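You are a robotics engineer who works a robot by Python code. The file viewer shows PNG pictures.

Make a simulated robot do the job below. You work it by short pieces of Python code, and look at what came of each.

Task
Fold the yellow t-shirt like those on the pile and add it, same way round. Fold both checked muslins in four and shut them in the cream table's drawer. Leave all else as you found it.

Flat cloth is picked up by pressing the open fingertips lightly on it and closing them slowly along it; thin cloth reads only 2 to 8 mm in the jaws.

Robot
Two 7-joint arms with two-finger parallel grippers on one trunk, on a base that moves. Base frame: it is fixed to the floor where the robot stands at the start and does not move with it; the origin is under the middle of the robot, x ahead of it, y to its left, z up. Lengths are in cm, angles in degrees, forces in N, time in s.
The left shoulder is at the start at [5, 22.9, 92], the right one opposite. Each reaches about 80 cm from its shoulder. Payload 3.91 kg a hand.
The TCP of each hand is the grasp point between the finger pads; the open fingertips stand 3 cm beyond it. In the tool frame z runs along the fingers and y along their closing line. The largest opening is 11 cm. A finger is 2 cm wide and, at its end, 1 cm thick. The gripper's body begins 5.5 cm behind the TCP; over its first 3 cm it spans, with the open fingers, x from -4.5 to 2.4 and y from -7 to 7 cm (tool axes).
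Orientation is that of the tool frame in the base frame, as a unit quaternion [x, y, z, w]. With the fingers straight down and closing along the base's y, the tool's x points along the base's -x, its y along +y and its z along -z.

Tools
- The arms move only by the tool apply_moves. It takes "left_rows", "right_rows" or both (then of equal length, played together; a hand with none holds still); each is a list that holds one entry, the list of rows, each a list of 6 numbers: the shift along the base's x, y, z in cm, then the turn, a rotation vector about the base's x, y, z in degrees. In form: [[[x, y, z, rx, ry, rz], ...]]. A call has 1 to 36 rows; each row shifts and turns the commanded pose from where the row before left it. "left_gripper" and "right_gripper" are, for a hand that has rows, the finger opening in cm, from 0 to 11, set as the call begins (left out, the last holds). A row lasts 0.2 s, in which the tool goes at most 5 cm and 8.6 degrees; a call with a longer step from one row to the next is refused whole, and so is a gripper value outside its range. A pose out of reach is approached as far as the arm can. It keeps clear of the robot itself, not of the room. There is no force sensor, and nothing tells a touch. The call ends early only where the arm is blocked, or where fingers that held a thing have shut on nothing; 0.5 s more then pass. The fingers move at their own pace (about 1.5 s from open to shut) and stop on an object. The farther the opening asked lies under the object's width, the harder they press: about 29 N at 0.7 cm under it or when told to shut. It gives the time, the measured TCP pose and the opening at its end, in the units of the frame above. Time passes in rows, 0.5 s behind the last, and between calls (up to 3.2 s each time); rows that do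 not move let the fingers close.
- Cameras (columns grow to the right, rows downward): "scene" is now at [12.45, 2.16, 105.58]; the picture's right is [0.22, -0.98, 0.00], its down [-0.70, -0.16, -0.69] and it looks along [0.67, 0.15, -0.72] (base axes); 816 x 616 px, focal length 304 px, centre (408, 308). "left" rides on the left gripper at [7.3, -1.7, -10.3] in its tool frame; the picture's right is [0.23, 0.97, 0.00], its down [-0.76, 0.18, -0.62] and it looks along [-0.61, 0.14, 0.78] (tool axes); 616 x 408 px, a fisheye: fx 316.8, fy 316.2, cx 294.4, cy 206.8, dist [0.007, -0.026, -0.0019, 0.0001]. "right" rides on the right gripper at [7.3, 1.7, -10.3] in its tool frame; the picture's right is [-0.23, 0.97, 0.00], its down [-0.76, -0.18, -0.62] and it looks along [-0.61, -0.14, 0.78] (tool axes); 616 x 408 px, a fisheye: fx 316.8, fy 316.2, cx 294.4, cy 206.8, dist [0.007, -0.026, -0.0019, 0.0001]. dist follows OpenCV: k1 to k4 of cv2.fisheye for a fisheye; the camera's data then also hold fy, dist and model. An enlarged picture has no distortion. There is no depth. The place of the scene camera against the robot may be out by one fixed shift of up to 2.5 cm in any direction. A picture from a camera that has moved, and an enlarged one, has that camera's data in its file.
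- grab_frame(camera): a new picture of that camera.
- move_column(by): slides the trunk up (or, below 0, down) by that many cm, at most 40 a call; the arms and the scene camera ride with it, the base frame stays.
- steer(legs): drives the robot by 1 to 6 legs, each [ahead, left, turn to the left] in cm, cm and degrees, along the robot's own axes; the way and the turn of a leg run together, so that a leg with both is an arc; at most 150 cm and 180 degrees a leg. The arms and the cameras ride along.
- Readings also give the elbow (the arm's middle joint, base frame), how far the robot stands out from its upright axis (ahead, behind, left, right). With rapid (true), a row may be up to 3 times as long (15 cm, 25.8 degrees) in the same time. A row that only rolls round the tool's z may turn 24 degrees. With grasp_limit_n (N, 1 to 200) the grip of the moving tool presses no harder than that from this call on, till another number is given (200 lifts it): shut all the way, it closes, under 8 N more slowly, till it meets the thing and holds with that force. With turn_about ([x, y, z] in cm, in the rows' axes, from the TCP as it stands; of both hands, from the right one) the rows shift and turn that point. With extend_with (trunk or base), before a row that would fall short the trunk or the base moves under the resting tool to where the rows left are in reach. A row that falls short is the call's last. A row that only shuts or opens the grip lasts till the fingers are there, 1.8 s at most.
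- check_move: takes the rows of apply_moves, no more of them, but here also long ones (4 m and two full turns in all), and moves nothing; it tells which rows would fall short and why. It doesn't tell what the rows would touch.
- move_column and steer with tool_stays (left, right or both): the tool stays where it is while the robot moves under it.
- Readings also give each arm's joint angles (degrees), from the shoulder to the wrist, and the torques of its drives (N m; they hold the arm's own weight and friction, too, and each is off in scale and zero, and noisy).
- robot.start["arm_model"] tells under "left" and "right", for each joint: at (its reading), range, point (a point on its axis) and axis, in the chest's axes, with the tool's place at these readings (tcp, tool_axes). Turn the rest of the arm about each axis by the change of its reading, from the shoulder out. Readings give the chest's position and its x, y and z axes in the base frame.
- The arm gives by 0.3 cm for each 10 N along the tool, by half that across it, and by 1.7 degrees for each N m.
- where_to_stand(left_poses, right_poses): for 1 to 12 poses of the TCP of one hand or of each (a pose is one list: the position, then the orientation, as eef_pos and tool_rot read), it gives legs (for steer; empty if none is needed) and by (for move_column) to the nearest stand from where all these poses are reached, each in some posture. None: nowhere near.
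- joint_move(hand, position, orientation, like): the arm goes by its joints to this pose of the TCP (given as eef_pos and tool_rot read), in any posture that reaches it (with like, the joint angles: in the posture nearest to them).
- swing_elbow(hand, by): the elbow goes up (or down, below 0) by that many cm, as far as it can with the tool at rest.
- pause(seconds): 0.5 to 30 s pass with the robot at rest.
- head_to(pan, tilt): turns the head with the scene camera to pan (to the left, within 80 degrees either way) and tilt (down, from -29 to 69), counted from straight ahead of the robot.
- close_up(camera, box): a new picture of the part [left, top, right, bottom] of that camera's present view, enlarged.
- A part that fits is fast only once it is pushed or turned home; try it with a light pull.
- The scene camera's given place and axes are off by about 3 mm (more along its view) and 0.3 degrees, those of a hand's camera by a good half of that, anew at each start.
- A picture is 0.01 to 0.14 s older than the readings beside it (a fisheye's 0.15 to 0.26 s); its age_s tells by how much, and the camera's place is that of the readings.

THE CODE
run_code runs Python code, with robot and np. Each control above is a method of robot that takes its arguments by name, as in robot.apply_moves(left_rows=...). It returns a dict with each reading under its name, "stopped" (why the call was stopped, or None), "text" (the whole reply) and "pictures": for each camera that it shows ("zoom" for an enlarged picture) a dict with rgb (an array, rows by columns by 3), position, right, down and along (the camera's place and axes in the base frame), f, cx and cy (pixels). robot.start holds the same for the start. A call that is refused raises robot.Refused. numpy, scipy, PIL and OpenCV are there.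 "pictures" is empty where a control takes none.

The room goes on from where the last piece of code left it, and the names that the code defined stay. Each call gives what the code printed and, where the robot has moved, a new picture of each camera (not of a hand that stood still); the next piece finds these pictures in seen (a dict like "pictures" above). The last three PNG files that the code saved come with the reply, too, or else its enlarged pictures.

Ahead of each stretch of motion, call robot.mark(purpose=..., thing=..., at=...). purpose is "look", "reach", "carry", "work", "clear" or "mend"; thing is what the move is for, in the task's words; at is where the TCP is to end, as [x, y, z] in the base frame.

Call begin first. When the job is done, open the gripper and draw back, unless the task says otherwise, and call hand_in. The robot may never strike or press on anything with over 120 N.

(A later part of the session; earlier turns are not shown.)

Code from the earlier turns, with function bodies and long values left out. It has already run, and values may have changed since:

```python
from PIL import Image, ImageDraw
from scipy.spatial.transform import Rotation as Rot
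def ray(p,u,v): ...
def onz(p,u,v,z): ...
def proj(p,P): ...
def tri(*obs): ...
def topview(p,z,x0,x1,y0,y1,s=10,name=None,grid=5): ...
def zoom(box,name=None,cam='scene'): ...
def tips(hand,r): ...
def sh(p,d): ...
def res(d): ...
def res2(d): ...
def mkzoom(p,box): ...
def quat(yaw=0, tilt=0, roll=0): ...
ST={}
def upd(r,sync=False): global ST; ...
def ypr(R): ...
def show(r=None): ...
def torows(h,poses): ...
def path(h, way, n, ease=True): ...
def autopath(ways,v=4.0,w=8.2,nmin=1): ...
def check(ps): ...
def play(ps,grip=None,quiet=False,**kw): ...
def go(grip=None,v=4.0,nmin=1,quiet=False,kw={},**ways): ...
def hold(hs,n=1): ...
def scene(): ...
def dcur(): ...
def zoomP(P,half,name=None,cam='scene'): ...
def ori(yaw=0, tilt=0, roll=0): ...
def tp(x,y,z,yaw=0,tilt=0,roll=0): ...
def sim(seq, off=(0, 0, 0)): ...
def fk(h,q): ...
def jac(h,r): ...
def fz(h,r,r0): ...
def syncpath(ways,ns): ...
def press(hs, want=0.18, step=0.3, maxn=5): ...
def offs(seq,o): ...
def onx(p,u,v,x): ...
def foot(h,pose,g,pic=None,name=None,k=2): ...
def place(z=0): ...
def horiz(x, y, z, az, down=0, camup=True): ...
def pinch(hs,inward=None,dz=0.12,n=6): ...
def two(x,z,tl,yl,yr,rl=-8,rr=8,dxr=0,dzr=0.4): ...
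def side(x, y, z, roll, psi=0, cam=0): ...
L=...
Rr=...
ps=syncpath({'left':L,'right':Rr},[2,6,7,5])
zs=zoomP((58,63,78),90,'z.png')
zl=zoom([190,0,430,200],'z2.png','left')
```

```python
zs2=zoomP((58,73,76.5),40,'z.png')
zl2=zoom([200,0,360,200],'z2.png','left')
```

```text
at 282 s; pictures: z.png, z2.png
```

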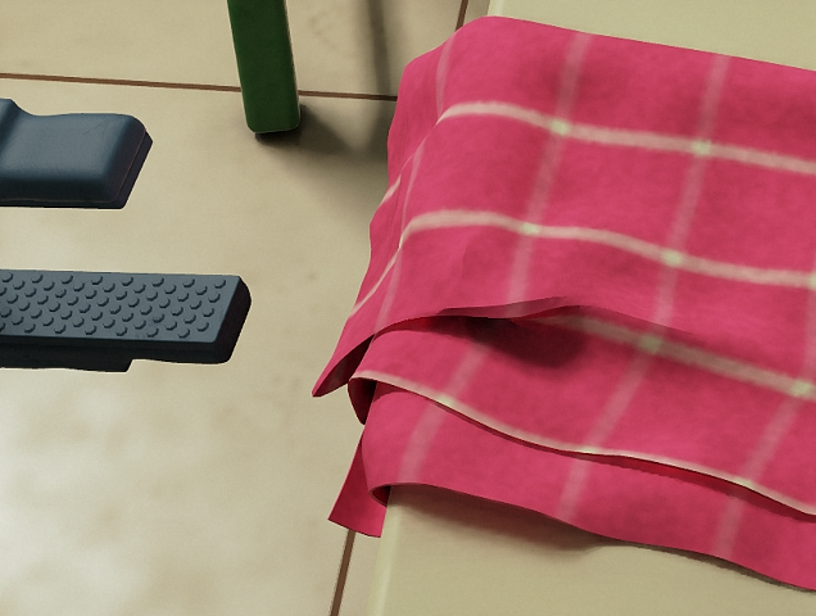

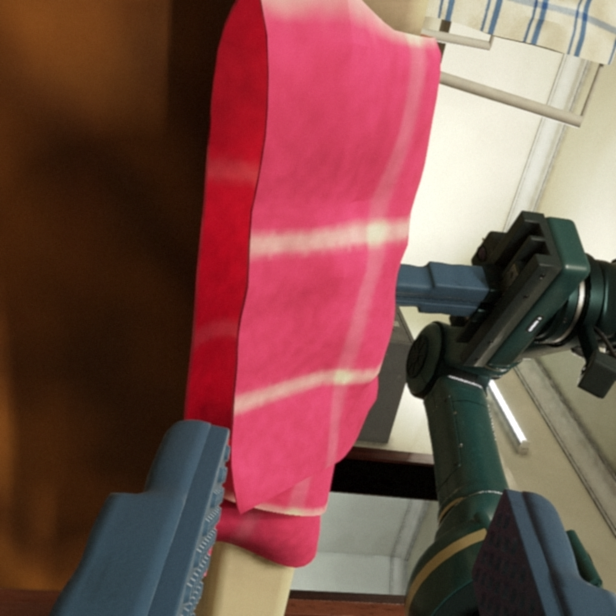

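```python
print('top5',tri((zs2,382,200),(zl2,251,247)))
print('top6',tri((zs2,353,311),(zl2,235,408)))
print('pleat',tri((zs2,313,395),(zl2,241,512)))
print('x5',tri((zs2,425,145),(zl2,376,233)),'x6',tri((zs2,402,243),(zl2,341,377)))
def ony(p,u,v,y):
    o,d=ray(p,u,v); return o+d*(y-o[1])/d[1]
for y in (72.6,73.2,73.8): print(y,'bot3',ony(zl2,208,168,y).round(1),'bot2',ony(zl2,195,333,y).round(1))
print('fingertip lower',tri((zs2,242,277),(zl2,228,428)),[t.round(1) for t in tips('left',ST)])
pl=robot.grab_frame(camera='left')['pictures']['left']
for uv in [(233,231),(262,231),(240,180),(270,180)]: print(uv,ony(pl,*uv,72.2).round(1))
```

```text
top5 (array([62.06, 74.91, 74.72]), [0.28, 0.28])
top6 (array([58.74, 75.01, 74.86]), [0.25, 0.25])
pleat (array([56.2 , 75.37, 75.3 ]), [0.19, 0.19])
x5 (array([62.09, 73.47, 77.33]), [0.05, 0.05]) x6 (array([58.98, 73.51, 77.45]), [0.21, 0.21])
72.6 bot3 [62.3 72.6 73.9] bot2 [58.9 72.6 74. ]
73.2 bot3 [62.5 73.2 73.8] bot2 [59.1 73.2 73.9]
73.8 bot3 [62.7 73.8 73.7] bot2 [59.4 73.8 73.9]
fingertip lower (array([60.  , 78.01, 74.26]), [0.18, 0.18]) [array([60. , 79. , 79.2]), array([60. , 79.2, 80.2]), array([58. , 79.4, 80.2]), array([58. , 79.2, 79.2]), array([59.8, 77.9, 74.3]), array([59.8, 77.7, 73.4]), array([57.8, 77.9, 73.4]), array([57.8, 78.1, 74.4])]
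(233, 231) [45.4 72.2 75.7]
(262, 231) [45.5 72.2 78.3]
(240, 180) [51.5 72.2 75.5]
(270, 180) [51.7 72.2 77.8]
at 282 s; pictures: none, as the robot has not moved
```

```python
for nm,pp,uv in [('far low',zl,(200,20)),('far top',zl,(335,20)),('near low',zl2,(205,570)),('near top',zl2,(293,570))]:
    print(nm,ony(pp,*uv,72.4).round(2))
print('apron front low corner',tri((pl,103,189),(scene(),373,408)))
for y in (68,68.5,69,69.5): print(y,ony(pl,103,189,y).round(1),ony(pl,86,20,y).round(1))
z=zoomP((48,70,74),30,'z.png')
Image.fromarray(pl['rgb']).resize((1232,816)).save('l.png')
```

```text
far low [66.02 72.4  74.59]
far top [66.72 72.4  77.46]
near low [51.45 72.4  75.15]
near top [51.7 72.4 77.8]
apron front low corner (array([48.5 , 70.66, 63.94]), [0.08, 0.08])
68 [45.8 68.  62.8] [62.1 68.  62.7]
68.5 [46.3 68.5 63. ] [62.2 68.5 62.9]
69 [46.8 69.  63.2] [62.3 69.  63.1]
69.5 [47.3 69.5 63.4] [62.5 69.5 63.3]
at 282 s; pictures: z.png, l.png
```

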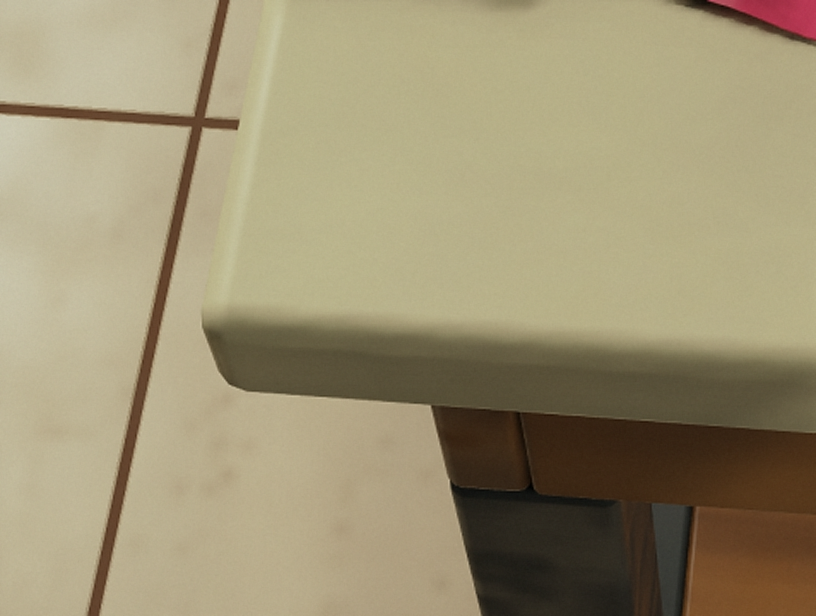

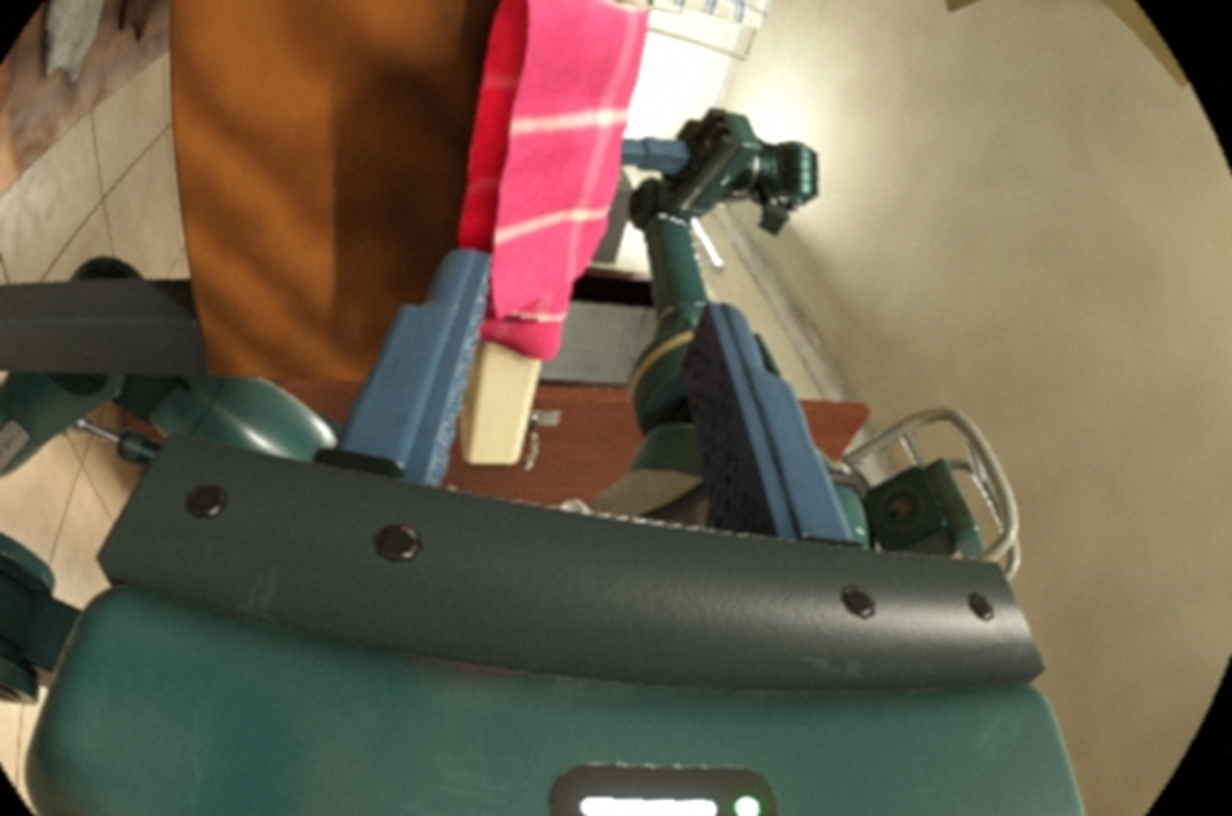

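```python
robot.mark(purpose='reach',thing='pink checked muslin',at=[59.5,74.3,76.8])
L=[side(59.4,76.2,76.7,-92,-5,180),side(59.2,71.4,76.75,-90,-5,180)]
ps=syncpath({'left':L},[3,4])
print(check(ps))
r=play(ps,grip={'left':7.4})
zs2=zoomP((58,73,76.5),45,'z.png')
zl2=zoom([130,20,370,260],'z2.png','left')
```

```text
every row is in reach
t 284.0 stopped None base [15.93, 61.9, 0.5] chest [16.13, 61.99, 107.2] out [55.0, 30.0, 50.0, 59.0]
left [59.44 74.38 76.7 ] err [-0.02 -0.01 -0.05] rot err [-0.24  0.09 -0.11] gap 7.38 elbow [38.61, 105.71, 92.22] 
   q [49.4, 45.2, -84.4, 73.8, -7.7, 66.4, -32.9] tq [12.14, 3.69, 5.63, 2.91, 0.73, 0.39, 0.08]
right [46.98 35.55 92.87] err [-0.02  0.07 -0.08] rot err [ 0.2  -0.22 -0.16] gap 0.0 elbow [28.23, 8.9, 108.22] 
   q [97.7, 81.0, -87.9, 135.3, -76.6, 87.5, -59.5] tq [6.45, -0.83, 4.04, 0.24, -0.01, -0.39, 0.09]
at 284 s; pictures: scene, left, z.png, z2.png
```

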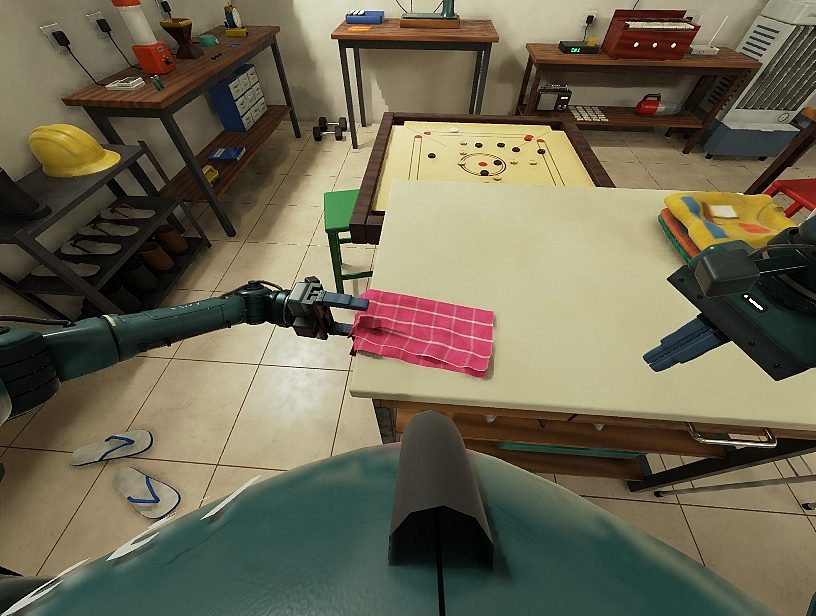

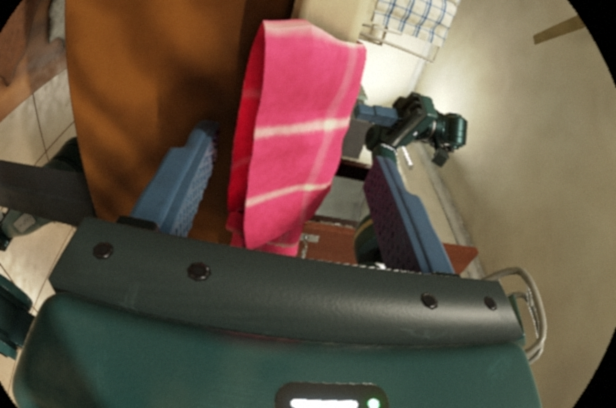

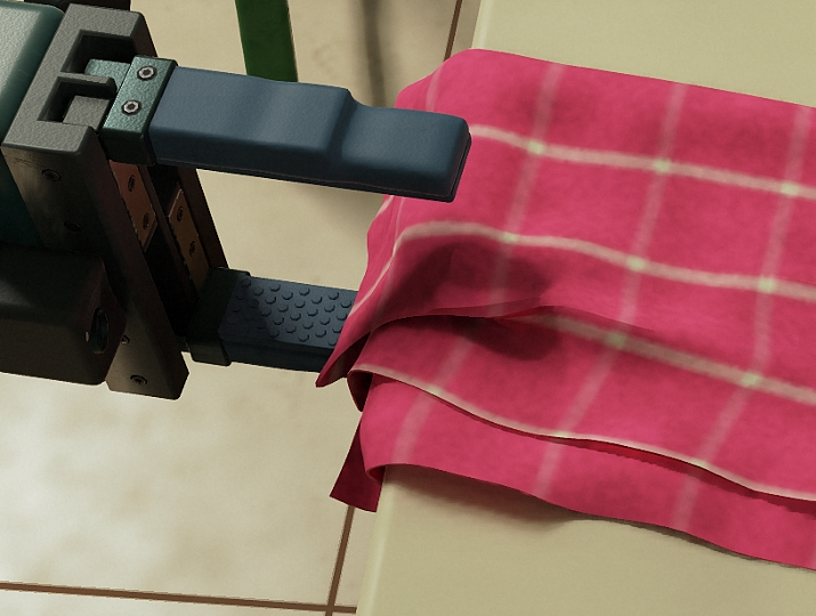

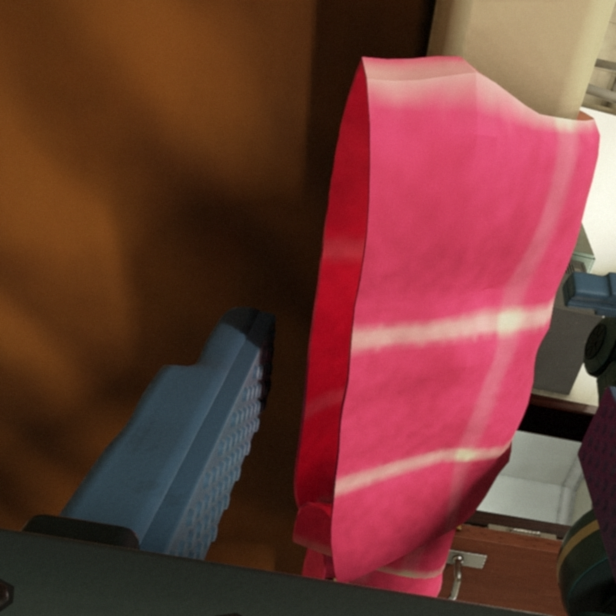

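```python
print('bot3',tri((zl,143,208),(zl2,323,253)),'bot2',tri((zl,131,338),(zl2,305,412)))
print('top5',tri((zl,178,270),(zl2,351,342)),'top6',tri((zl,165,398),(zl2,335,490)))
print('fold',tri((zl,178,52),(zl2,362,58)))
print('under',ony(zl2,430,20,72.3),ony(zl2,428,50,72.3))
```

```text
bot3 (array([62.22, 72.49, 73.88]), [0.02, 0.02]) bot2 (array([59.18, 73.22, 73.93]), [0.06, 0.06])
top5 (array([61.56, 74.19, 74.68]), [0.01, 0.01]) top6 (array([58.23, 74.39, 74.85]), [0.0, 0.0])
fold (array([65.45, 73.11, 74.15]), [0.02, 0.02])
under [65.98 72.3  75.  ] [65.61 72.3  75.05]
at 284 s; pictures: none, as the robot has not moved
```

```python
L=[side(59.2,y,z,-90,-5,180) for y,z in [(71.4,77.35),(71.7,77.7),(72.4,77.95),(72.95,78.35),(73.2,79.1),(73.3,79.6)]]
r=play({'left':L},quiet=True)
zl2=zoom([130,20,370,260],'z2.png','left')
zs2=zoomP((58,73,76.5),45,'z.png');show()
```

```text
t 285.6 stopped None base [15.93, 61.9, 0.5] chest [16.13, 61.99, 107.2] out [55.0, 30.0, 52.0, 59.0]
left [59.53 76.29 79.5 ] err [ 0.07  0.   -0.1 ] rot err [-0.23  0.25 -0.11] gap 7.38 elbow [37.79, 107.4, 93.9] 
   q [51.3, 49.6, -83.4, 77.9, -7.7, 66.8, -30.0] tq [12.1, 3.87, 6.01, 2.63, 0.84, 0.55, 0.05]
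right [46.97 35.55 92.87] err [-0.03  0.07 -0.08] rot err [ 0.2  -0.22 -0.16] gap 0.0 elbow [28.23, 8.9, 108.22] 
   q [97.7, 81.0, -87.9, 135.3, -76.6, 87.5, -59.5] tq [6.28, -0.87, 4.02, 0.88, -0.04, -0.4, 0.08]
at 286 s; pictures: scene, left, z2.png, z.png
```

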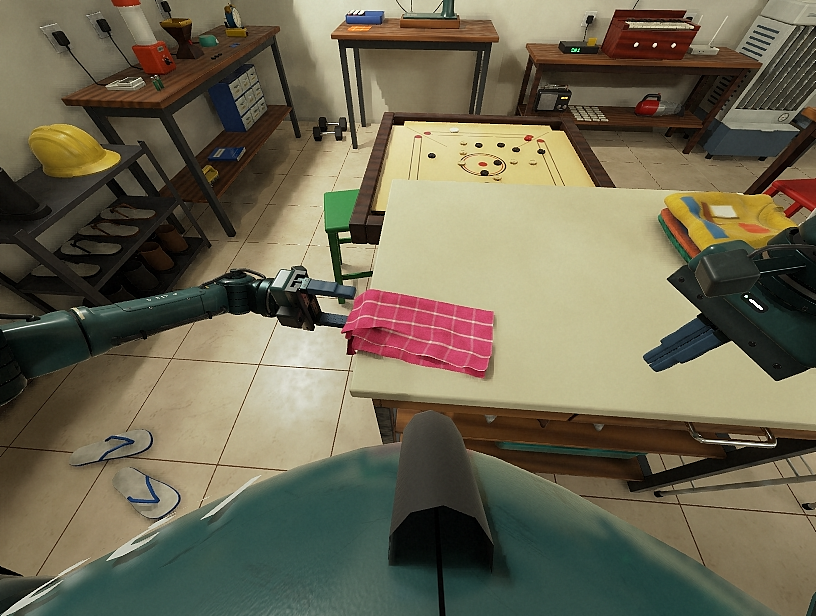

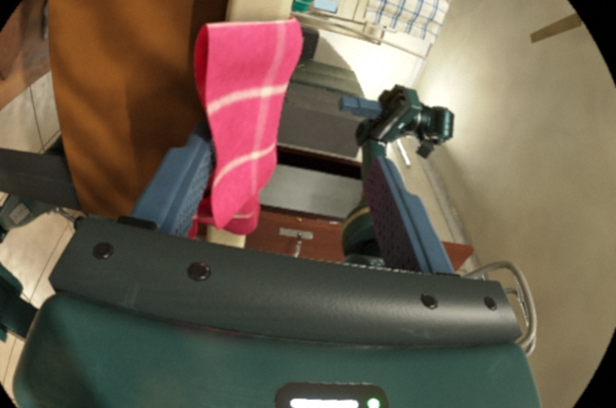

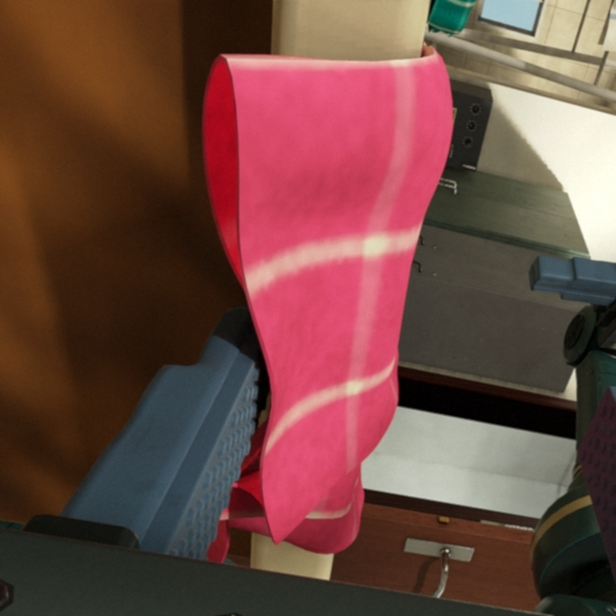

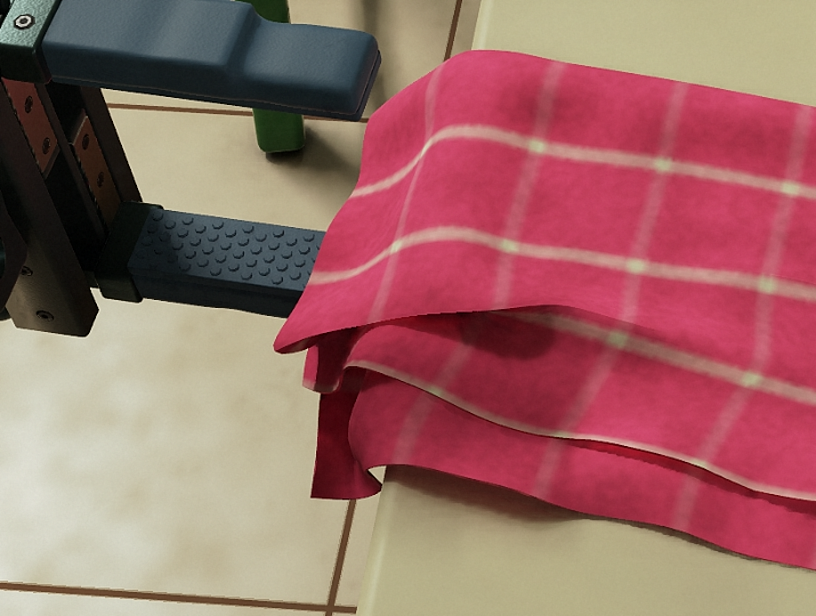

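```python
L=[side(59.2,y,z,-90,-5,180) for y,z in [(73.3,79.4),(73.3,79.0),(73.3,78.6),(73.3,78.3),(73.3,78.2),(73.3,78.2)]]
r=play({'left':L},grip={'left':0},grasp_limit_n=20)
zl2=zoom([180,20,420,260],'z2.png','left')
zs2=zoomP((58,73,76.5),45,'z.png')
```

```text
t 287.3 stopped None base [15.93, 61.9, 0.5] chest [16.13, 61.99, 107.2] out [55.0, 30.0, 51.0, 59.0]
left [59.52 76.32 78.14] err [ 0.06  0.03 -0.06] rot err [-0.24  0.09 -0.11] gap 2.48 elbow [37.9, 106.91, 93.2] 
   q [50.0, 48.2, -83.4, 75.3, -7.9, 68.0, -31.4] tq [11.33, 3.08, 5.78, 2.3, 0.81, 0.55, 0.02]
right [46.98 35.56 92.88] err [-0.02  0.08 -0.07] rot err [ 0.2  -0.22 -0.16] gap 0.0 elbow [28.23, 8.9, 108.22] 
   q [97.7, 81.0, -87.9, 135.3, -76.6, 87.5, -59.5] tq [5.94, -1.11, 3.88, 0.2, 0.0, -0.36, 0.08]
at 288 s; pictures: scene, left, z2.png, z.png
```

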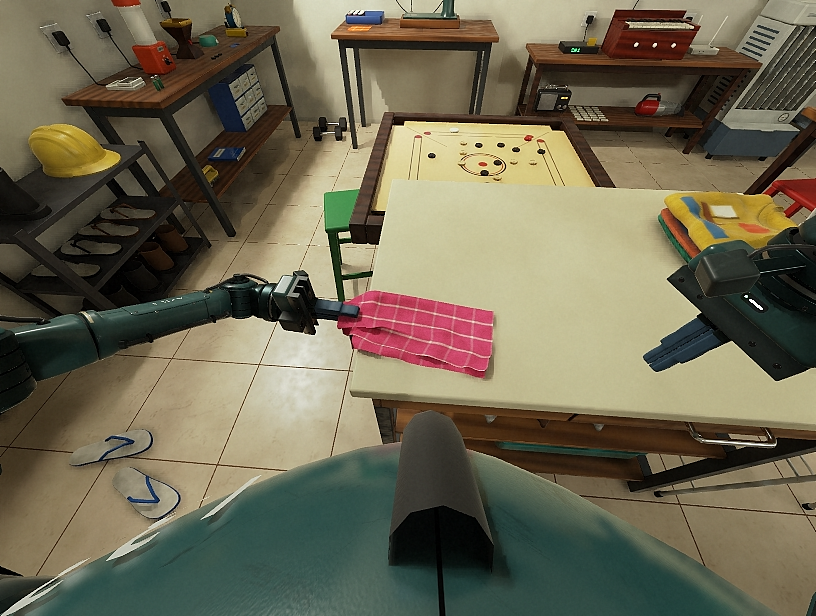

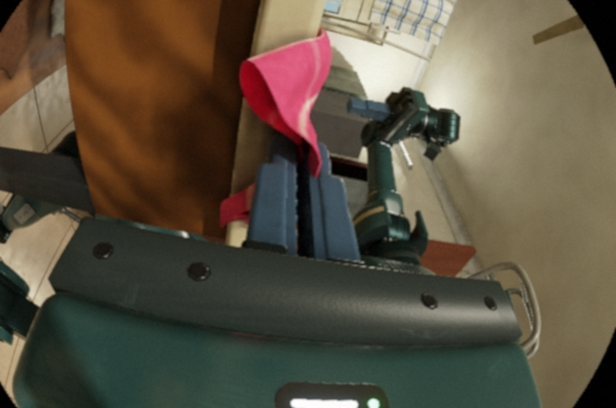

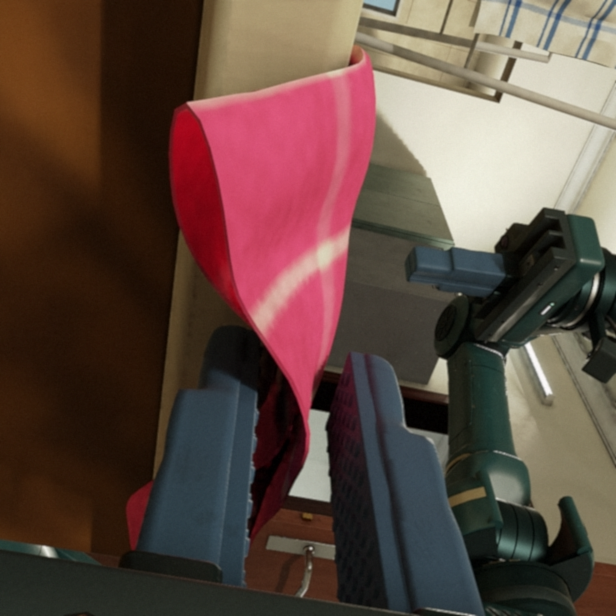

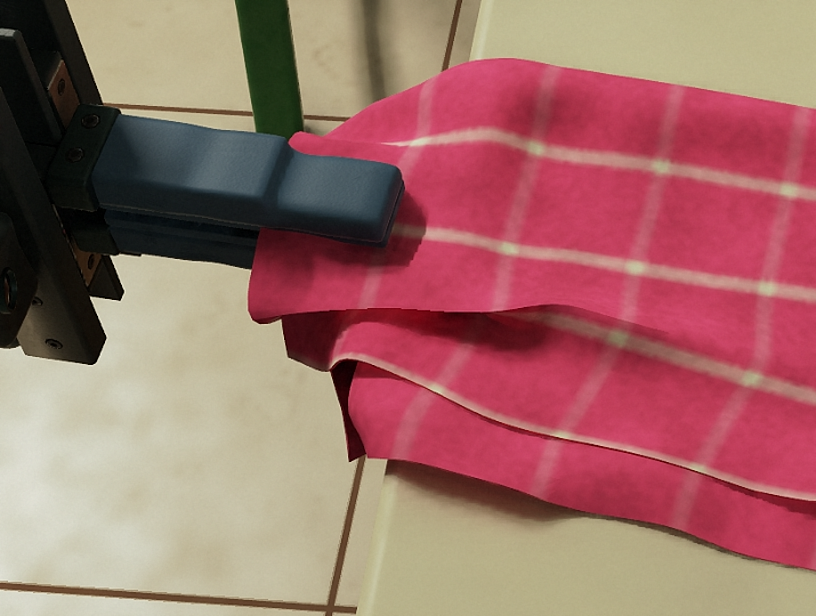

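```python
g=robot.grab_frame(camera='left');print(g['text'][:300])
zl2=zoom([200,60,400,260],'z2.png','left')
zs2=zoomP((58,73,76.5),45,'z.png')
```

```text
taken
at 288 s; pictures: z2.png, z.png
```

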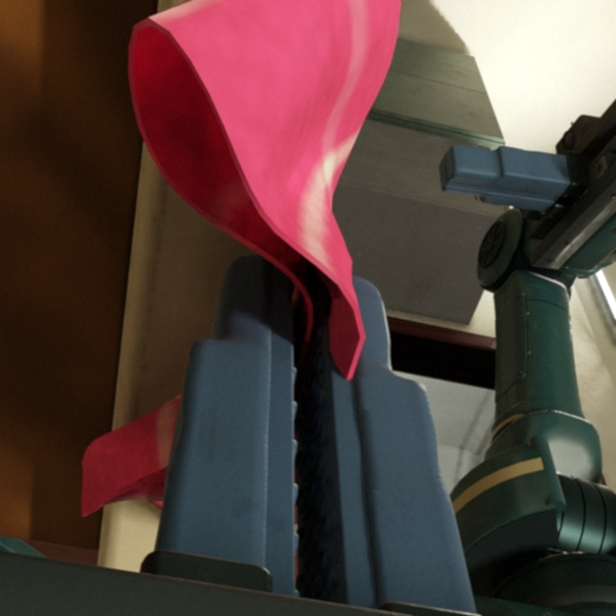

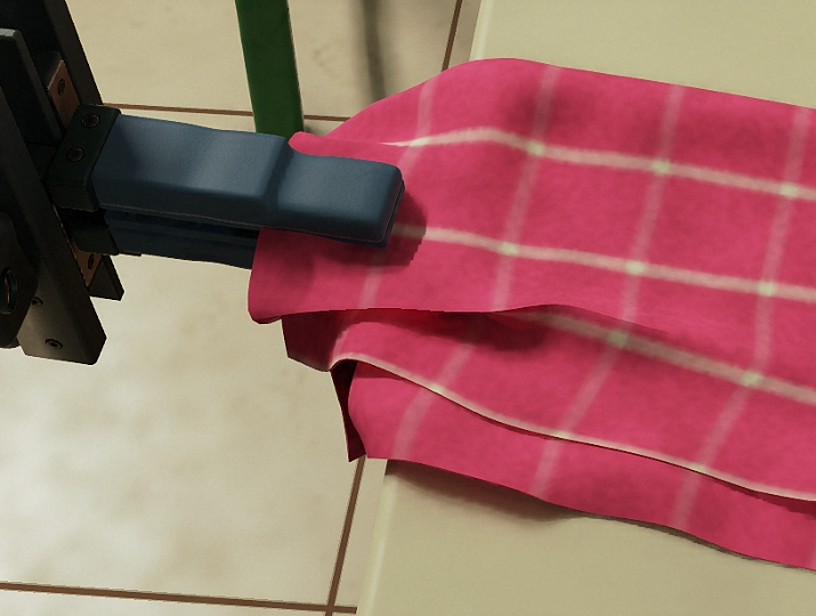

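```python
robot.mark(purpose='work',thing='pink checked muslin',at=[59.7,81.5,89])
L=[side(59.3,76,80.3,-75,-5,180),side(59.5,78.6,83.7,-55,-4,180),side(59.6,79.8,86.8,-35,-4,180)]
ps=syncpath({'left':L},[3,3,4])
rest=[side(59.3,74,85.5,-3,-4,180),side(59,69.5,83.2,22,-4,180),side(58.6,66.2,80,42,-4,180)]
print(sim([{'left':s} for s in L+rest]))
r=play(ps)
zs=zoomP((58,70,80),90,'z.png')
topview(zs,77.9,46,74,54,88,s=22,name='t.png',grid=2);
```

```text
every row is in reach
t 290.7 stopped None base [15.93, 61.9, 0.5] chest [16.11, 62.01, 107.31] out [54.0, 30.0, 56.0, 59.0]
left [59.74 81.63 89.18] err [ 0.02  0.11 -0.08] rot err [-0.06 -0.04  0.05] gap 0.24 elbow [37.3, 111.3, 108.69] 
   q [96.4, 61.3, -102.7, 105.1, -58.7, 62.1, 29.3] tq [11.26, -0.45, 7.11, 0.07, 0.5, -0.31, 0.01]
right [46.99 35.54 92.9 ] err [-0.01  0.06 -0.05] rot err [ 0.2  -0.22 -0.16] gap 0.0 elbow [28.19, 8.89, 108.29] 
   q [97.6, 81.0, -88.0, 135.3, -76.7, 87.4, -59.6] tq [6.59, -1.06, 3.97, 0.37, -0.01, -0.3, 0.06]
at 291 s; pictures: scene, left, z.png, t.png
```

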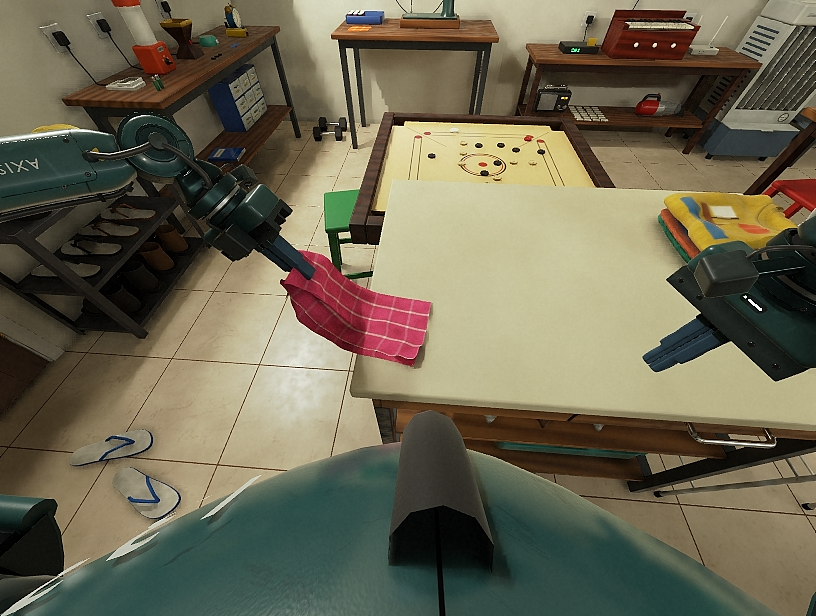

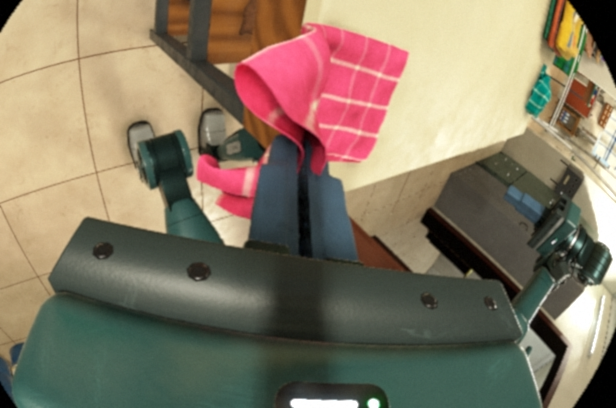

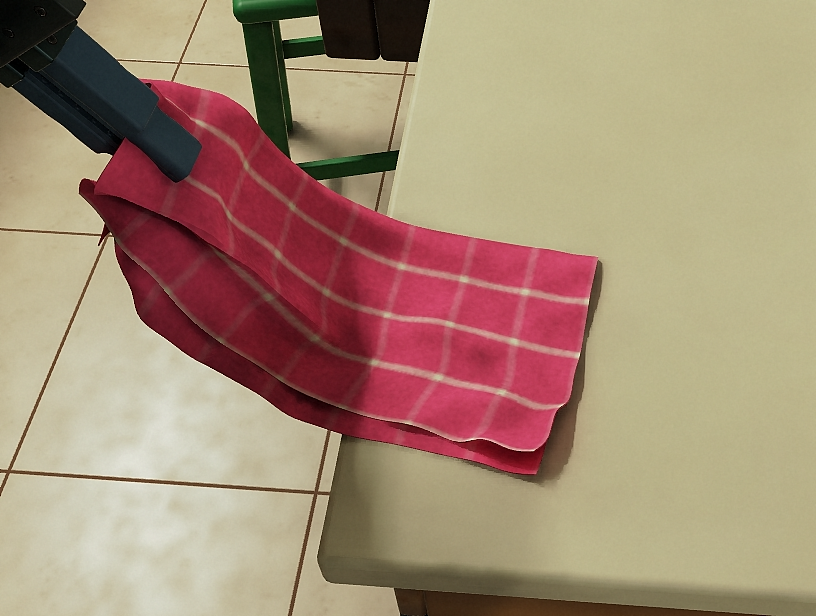

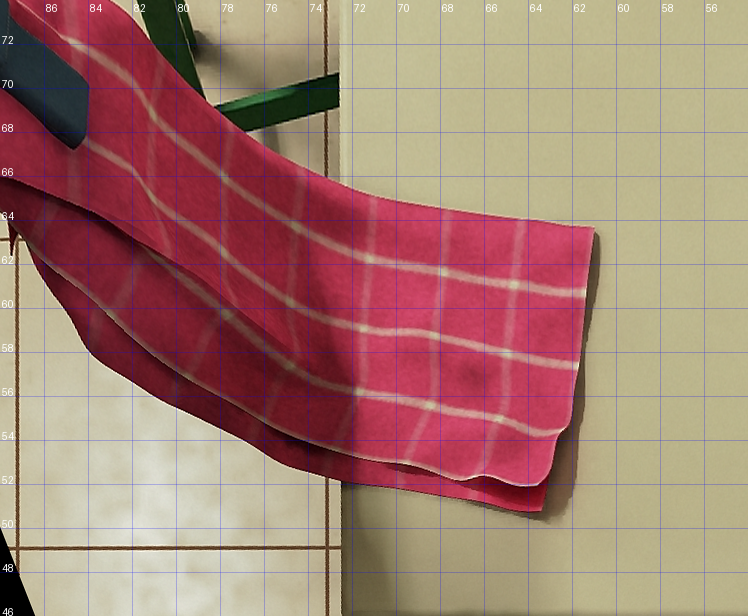

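```python
robot.mark(purpose='work',thing='pink checked muslin',at=[57.6,63.5,82.3])
L=[side(59.6,76.8,87.6,-17,-5,180),side(59.2,73.3,86.6,3,-7,180),side(58.6,68.8,84.6,24,-8,180),side(58.1,66.2,82,37,-9,180),side(57.9,65.5,80.1,42,-9,180)]
ps=syncpath({'left':L},[3,3,3,3,3])
print(check(ps))
r=play(ps)
zs=zoomP((58,68,79),70,'z.png')
topview(zs,78.1,46,74,54,82,s=22,name='t.png',grid=2);
```

```text
every row is in reach
t 294.1 stopped None base [15.93, 61.9, 0.5] chest [16.13, 62.03, 107.23] out [51.0, 30.0, 30.0, 59.0]
left [57.64 63.52 82.33] err [0.05 0.   0.  ] rot err [-0.05 -0.08  0.25] gap 0.24 elbow [50.48, 76.29, 111.79] 
   q [100.9, -13.5, -123.5, 78.5, -80.7, 98.7, 76.1] tq [13.36, 1.59, 4.19, -1.84, -0.19, 0.7, 0.04]
right [46.99 35.55 92.9 ] err [-0.01  0.07 -0.05] rot err [ 0.2  -0.22 -0.16] gap 0.0 elbow [28.21, 8.91, 108.2] 
   q [97.7, 81.0, -87.9, 135.2, -76.6, 87.5, -59.6] tq [6.37, -0.42, 4.27, 0.52, -0.05, -0.38, 0.03]
at 294 s; pictures: scene, left, z.png, t.png
```

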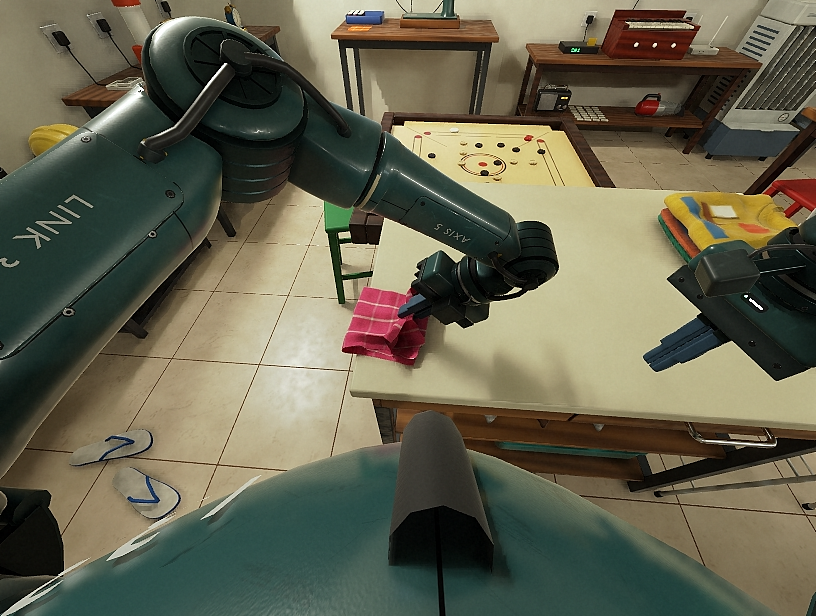

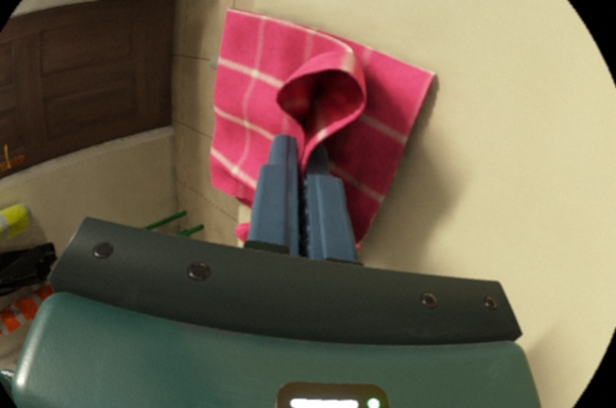

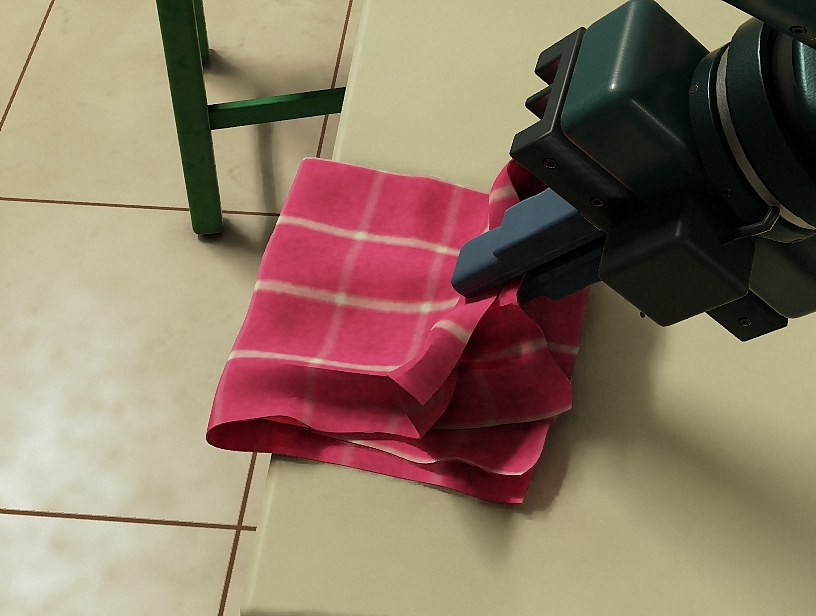

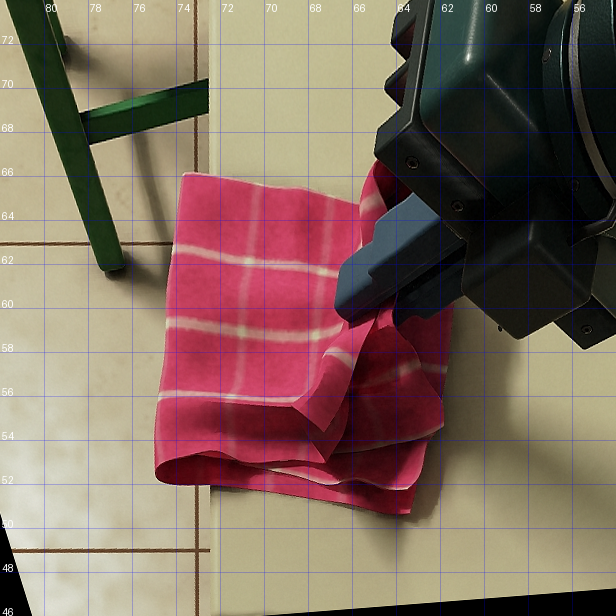

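```python
robot.mark(purpose='clear',thing='pink checked muslin',at=[57.5,60,86])
L=[side(57.9,65.5,80.1,42,-9,180),side(57.9,65.5,80.1,42,-9,180),side(57.8,65.1,80.1,42,-9,180),side(57.6,63.8,80.2,40,-9,180),side(57.4,62.3,80.6,36,-9,180),side(57.3,61.2,81.8,30,-9,180),side(57.4,61.2,83.6,23,-9,180),side(57.6,62,85,16,-9,180)]
print(check({'left':L}))
r=play({'left':L},grip={'left':2.2})
zs=zoomP((58,68,79),60,'z.png')
topview(zs,78.1,46,74,54,82,s=22,name='t.png',grid=2);
```

```text
every row is in reach
t 296.5 stopped None base [15.93, 61.9, 0.5] chest [16.13, 62.01, 107.23] out [51.0, 30.0, 30.0, 59.0]
left [57.49 61.16 87.93] err [ 0.02 -0.02  0.05] rot err [-0.1  -0.22 -0.07] gap 2.24 elbow [50.99, 84.2, 115.1] 
   q [105.9, 1.8, -109.6, 90.2, -77.9, 86.8, 74.4] tq [13.29, 1.41, 5.57, -1.44, -0.15, 0.3, 0.07]
right [46.99 35.52 92.88] err [-0.01  0.04 -0.07] rot err [ 0.26 -0.12 -0.16] gap 0.0 elbow [28.21, 8.91, 108.2] 
   q [97.7, 81.0, -87.9, 135.2, -76.6, 87.5, -59.6] tq [6.84, -0.76, 4.15, 0.45, -0.02, -0.35, 0.13]
at 296 s; pictures: scene, left, z.png, t.png
```

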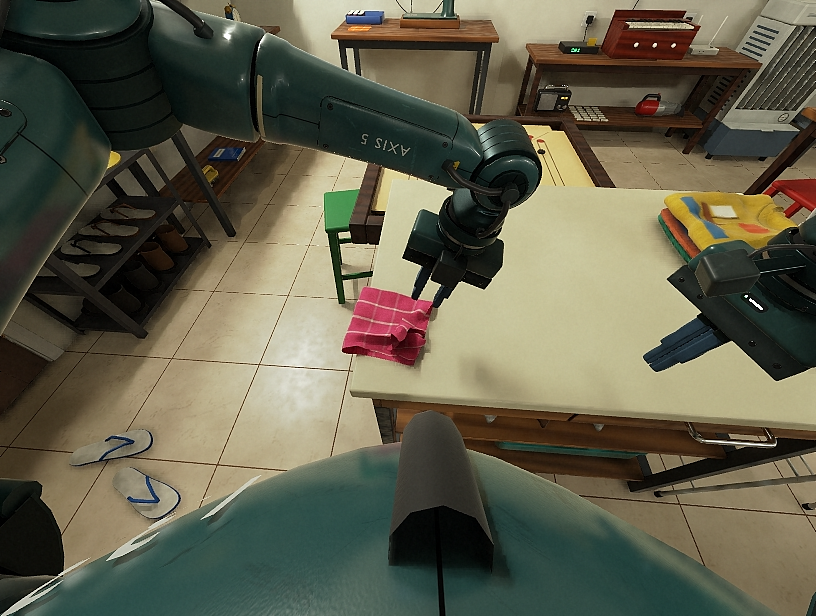

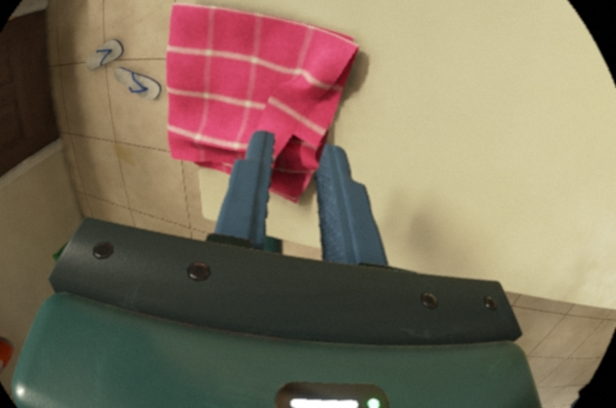

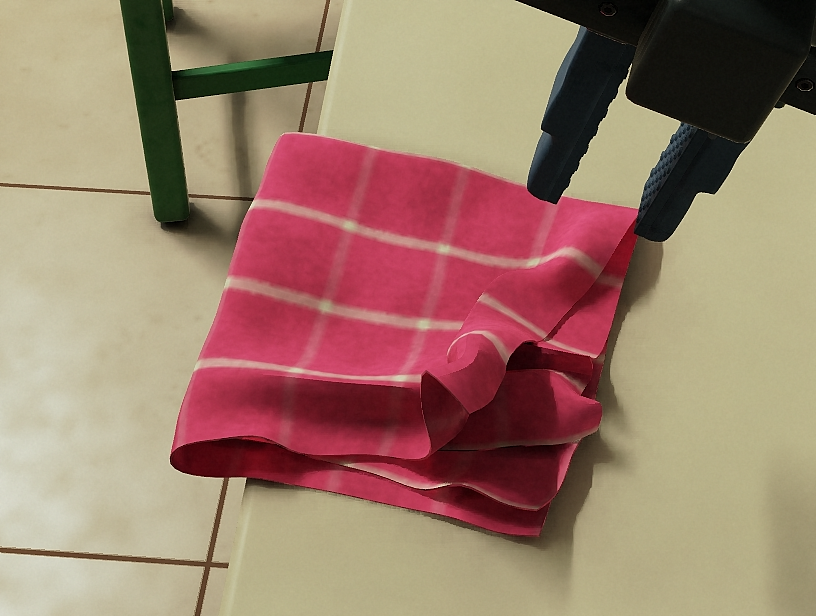

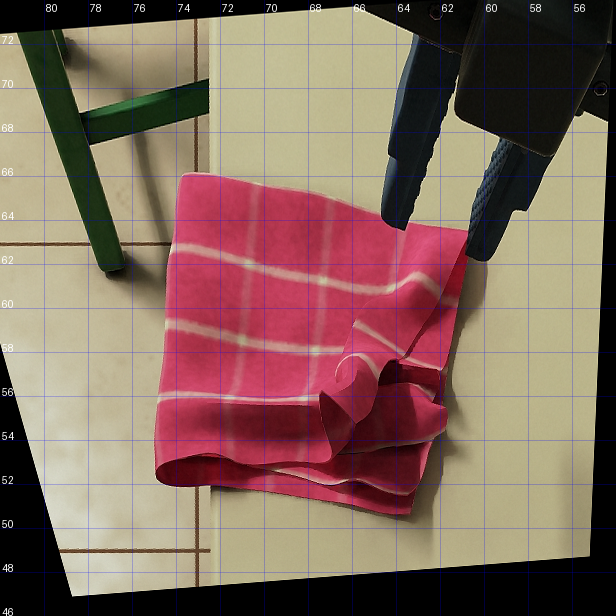

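```python
zs=zoomP((55,66,79),26,'z.png')
zl2=zoom([220,80,360,220],'z2.png','left')
```

```text
at 296 s; pictures: z.png, z2.png
```

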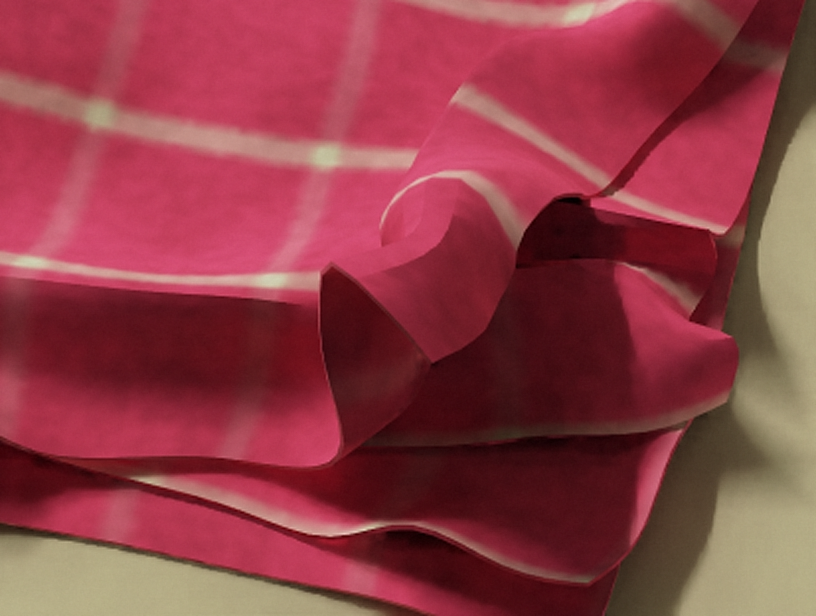

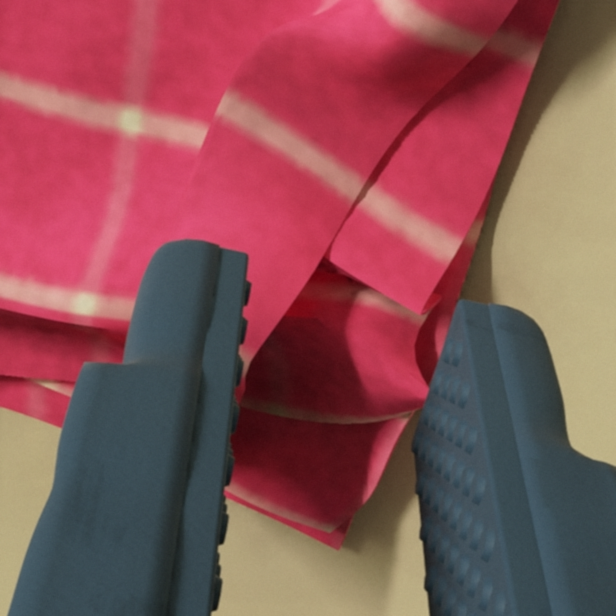

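```python
robot.mark(purpose='work',thing='pink checked muslin',at=[52.8,62,81.8])
L=[side(56.3,68,83.3,20,-12,180),side(55.6,69.8,80,24,-15,180),side(55.1,68.6,79.1,25,-15,180),side(53.9,65.3,79.0,25,-15,180),side(53.0,63.3,78.95,25,-15,180)]
ps=syncpath({'left':L},[3,3,2,3,2])
print(check(ps))
r=play(ps,grip={'left':0})
zs=zoomP((57,68,79),50,'z.png')
zl2=zoom([160,20,420,260],'z2.png','left')
```

```text
every row is in reach
t 299.5 stopped None base [15.93, 61.9, 0.5] chest [16.13, 62.02, 107.24] out [46.0, 30.0, 30.0, 59.0]
left [52.67 62.11 81.62] err [-0.    0.03 -0.05] rot err [0.06 0.12 0.08] gap 0.0 elbow [51.3, 81.11, 112.6] 
   q [101.7, -4.2, -116.3, 97.1, -84.4, 86.8, 81.8] tq [12.52, 1.7, 5.5, -1.04, -0.11, 0.38, 0.09]
right [46.99 35.54 92.89] err [-0.01  0.06 -0.06] rot err [ 0.2  -0.22 -0.16] gap 0.0 elbow [28.21, 8.91, 108.2] 
   q [97.7, 81.0, -87.9, 135.2, -76.6, 87.5, -59.6] tq [6.42, -0.34, 3.57, 0.13, 0.03, -0.4, 0.05]
at 300 s; pictures: scene, left, z.png, z2.png
```

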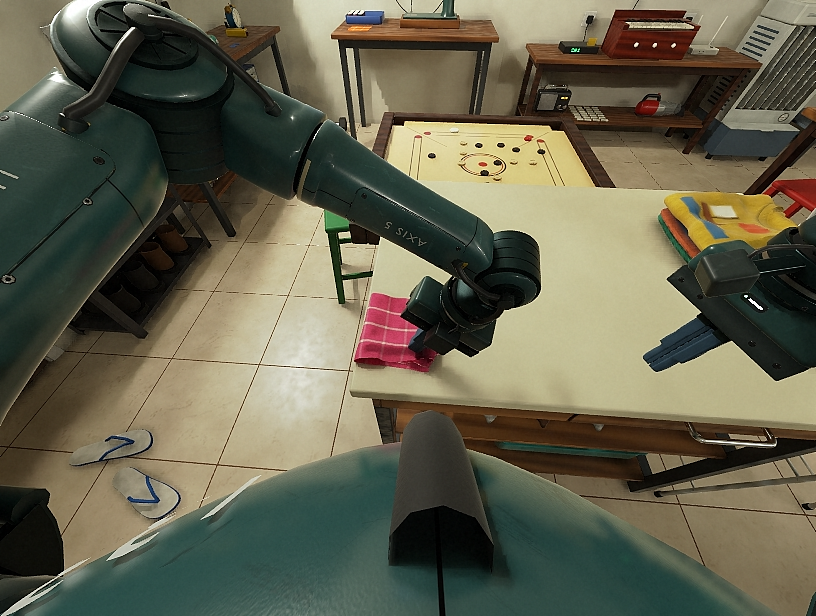

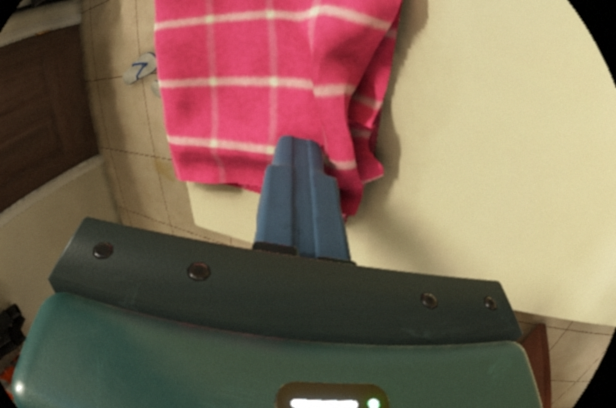

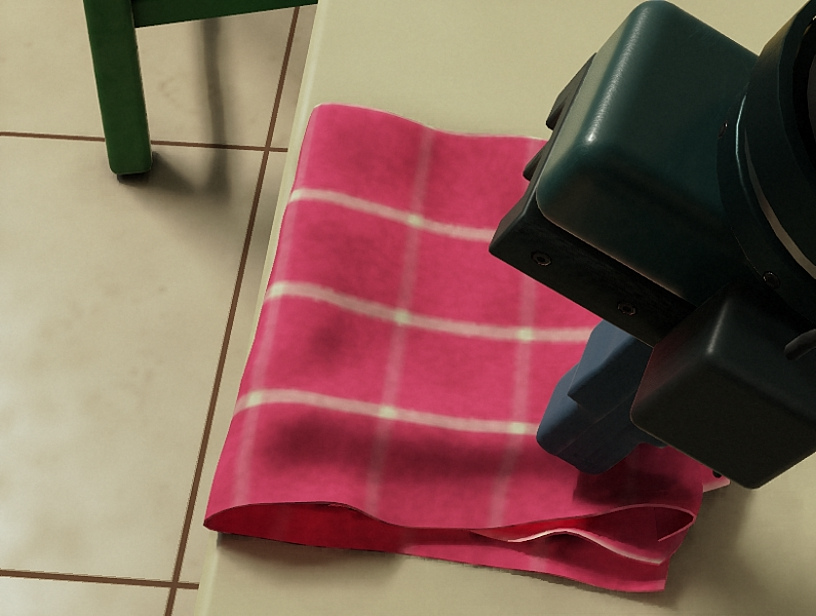

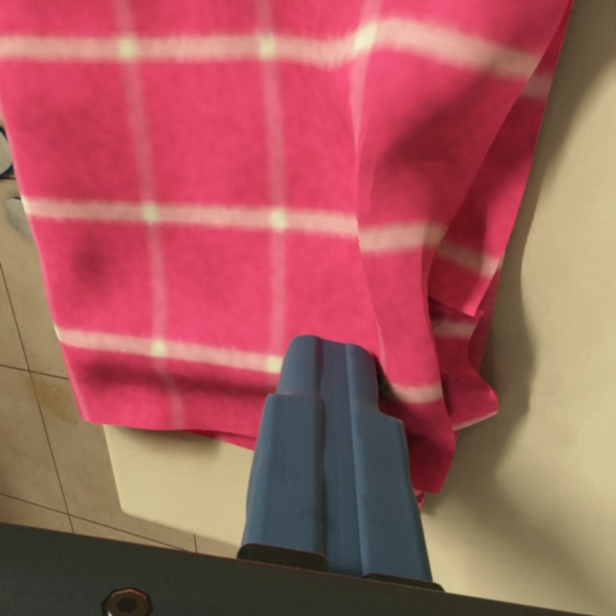

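```python
robot.mark(purpose='reach',thing='pink checked muslin',at=[57,67,85])
L=[side(53.0,63.4,81,20,-13,180),side(55,65.5,83,5,-10,180),side(57,67,82.5,-10,-8,180)]
ps=syncpath({'left':L},[2,2,2])
r=play(ps)
zs=zoomP((56,66,79),55,'z.png')
topview(zs,78.1,46,70,54,80,s=26,name='t.png',grid=2);
zl2=zoom([170,0,430,240],'z2.png','left')
```

```text
t 301.3 stopped None base [15.93, 61.9, 0.5] chest [16.13, 62.0, 107.24] out [52.0, 30.0, 43.0, 59.0]
left [57.13 67.5  85.47] err [ 0.06 -0.02  0.02] rot err [-0.24 -0.09  0.18] gap 0.0 elbow [48.6, 98.68, 110.91] 
   q [98.7, 29.5, -105.9, 107.5, -82.2, 67.2, 67.0] tq [13.49, -0.26, 6.57, -0.11, -0.09, -0.13, 0.11]
right [46.99 35.52 92.89] err [-0.01  0.04 -0.06] rot err [ 0.26 -0.12 -0.16] gap 0.0 elbow [28.21, 8.91, 108.2] 
   q [97.7, 81.0, -87.9, 135.2, -76.6, 87.4, -59.6] tq [6.53, -1.86, 3.87, 0.98, -0.06, -0.36, 0.12]
at 301 s; pictures: scene, left, z.png, t.png, z2.png
```

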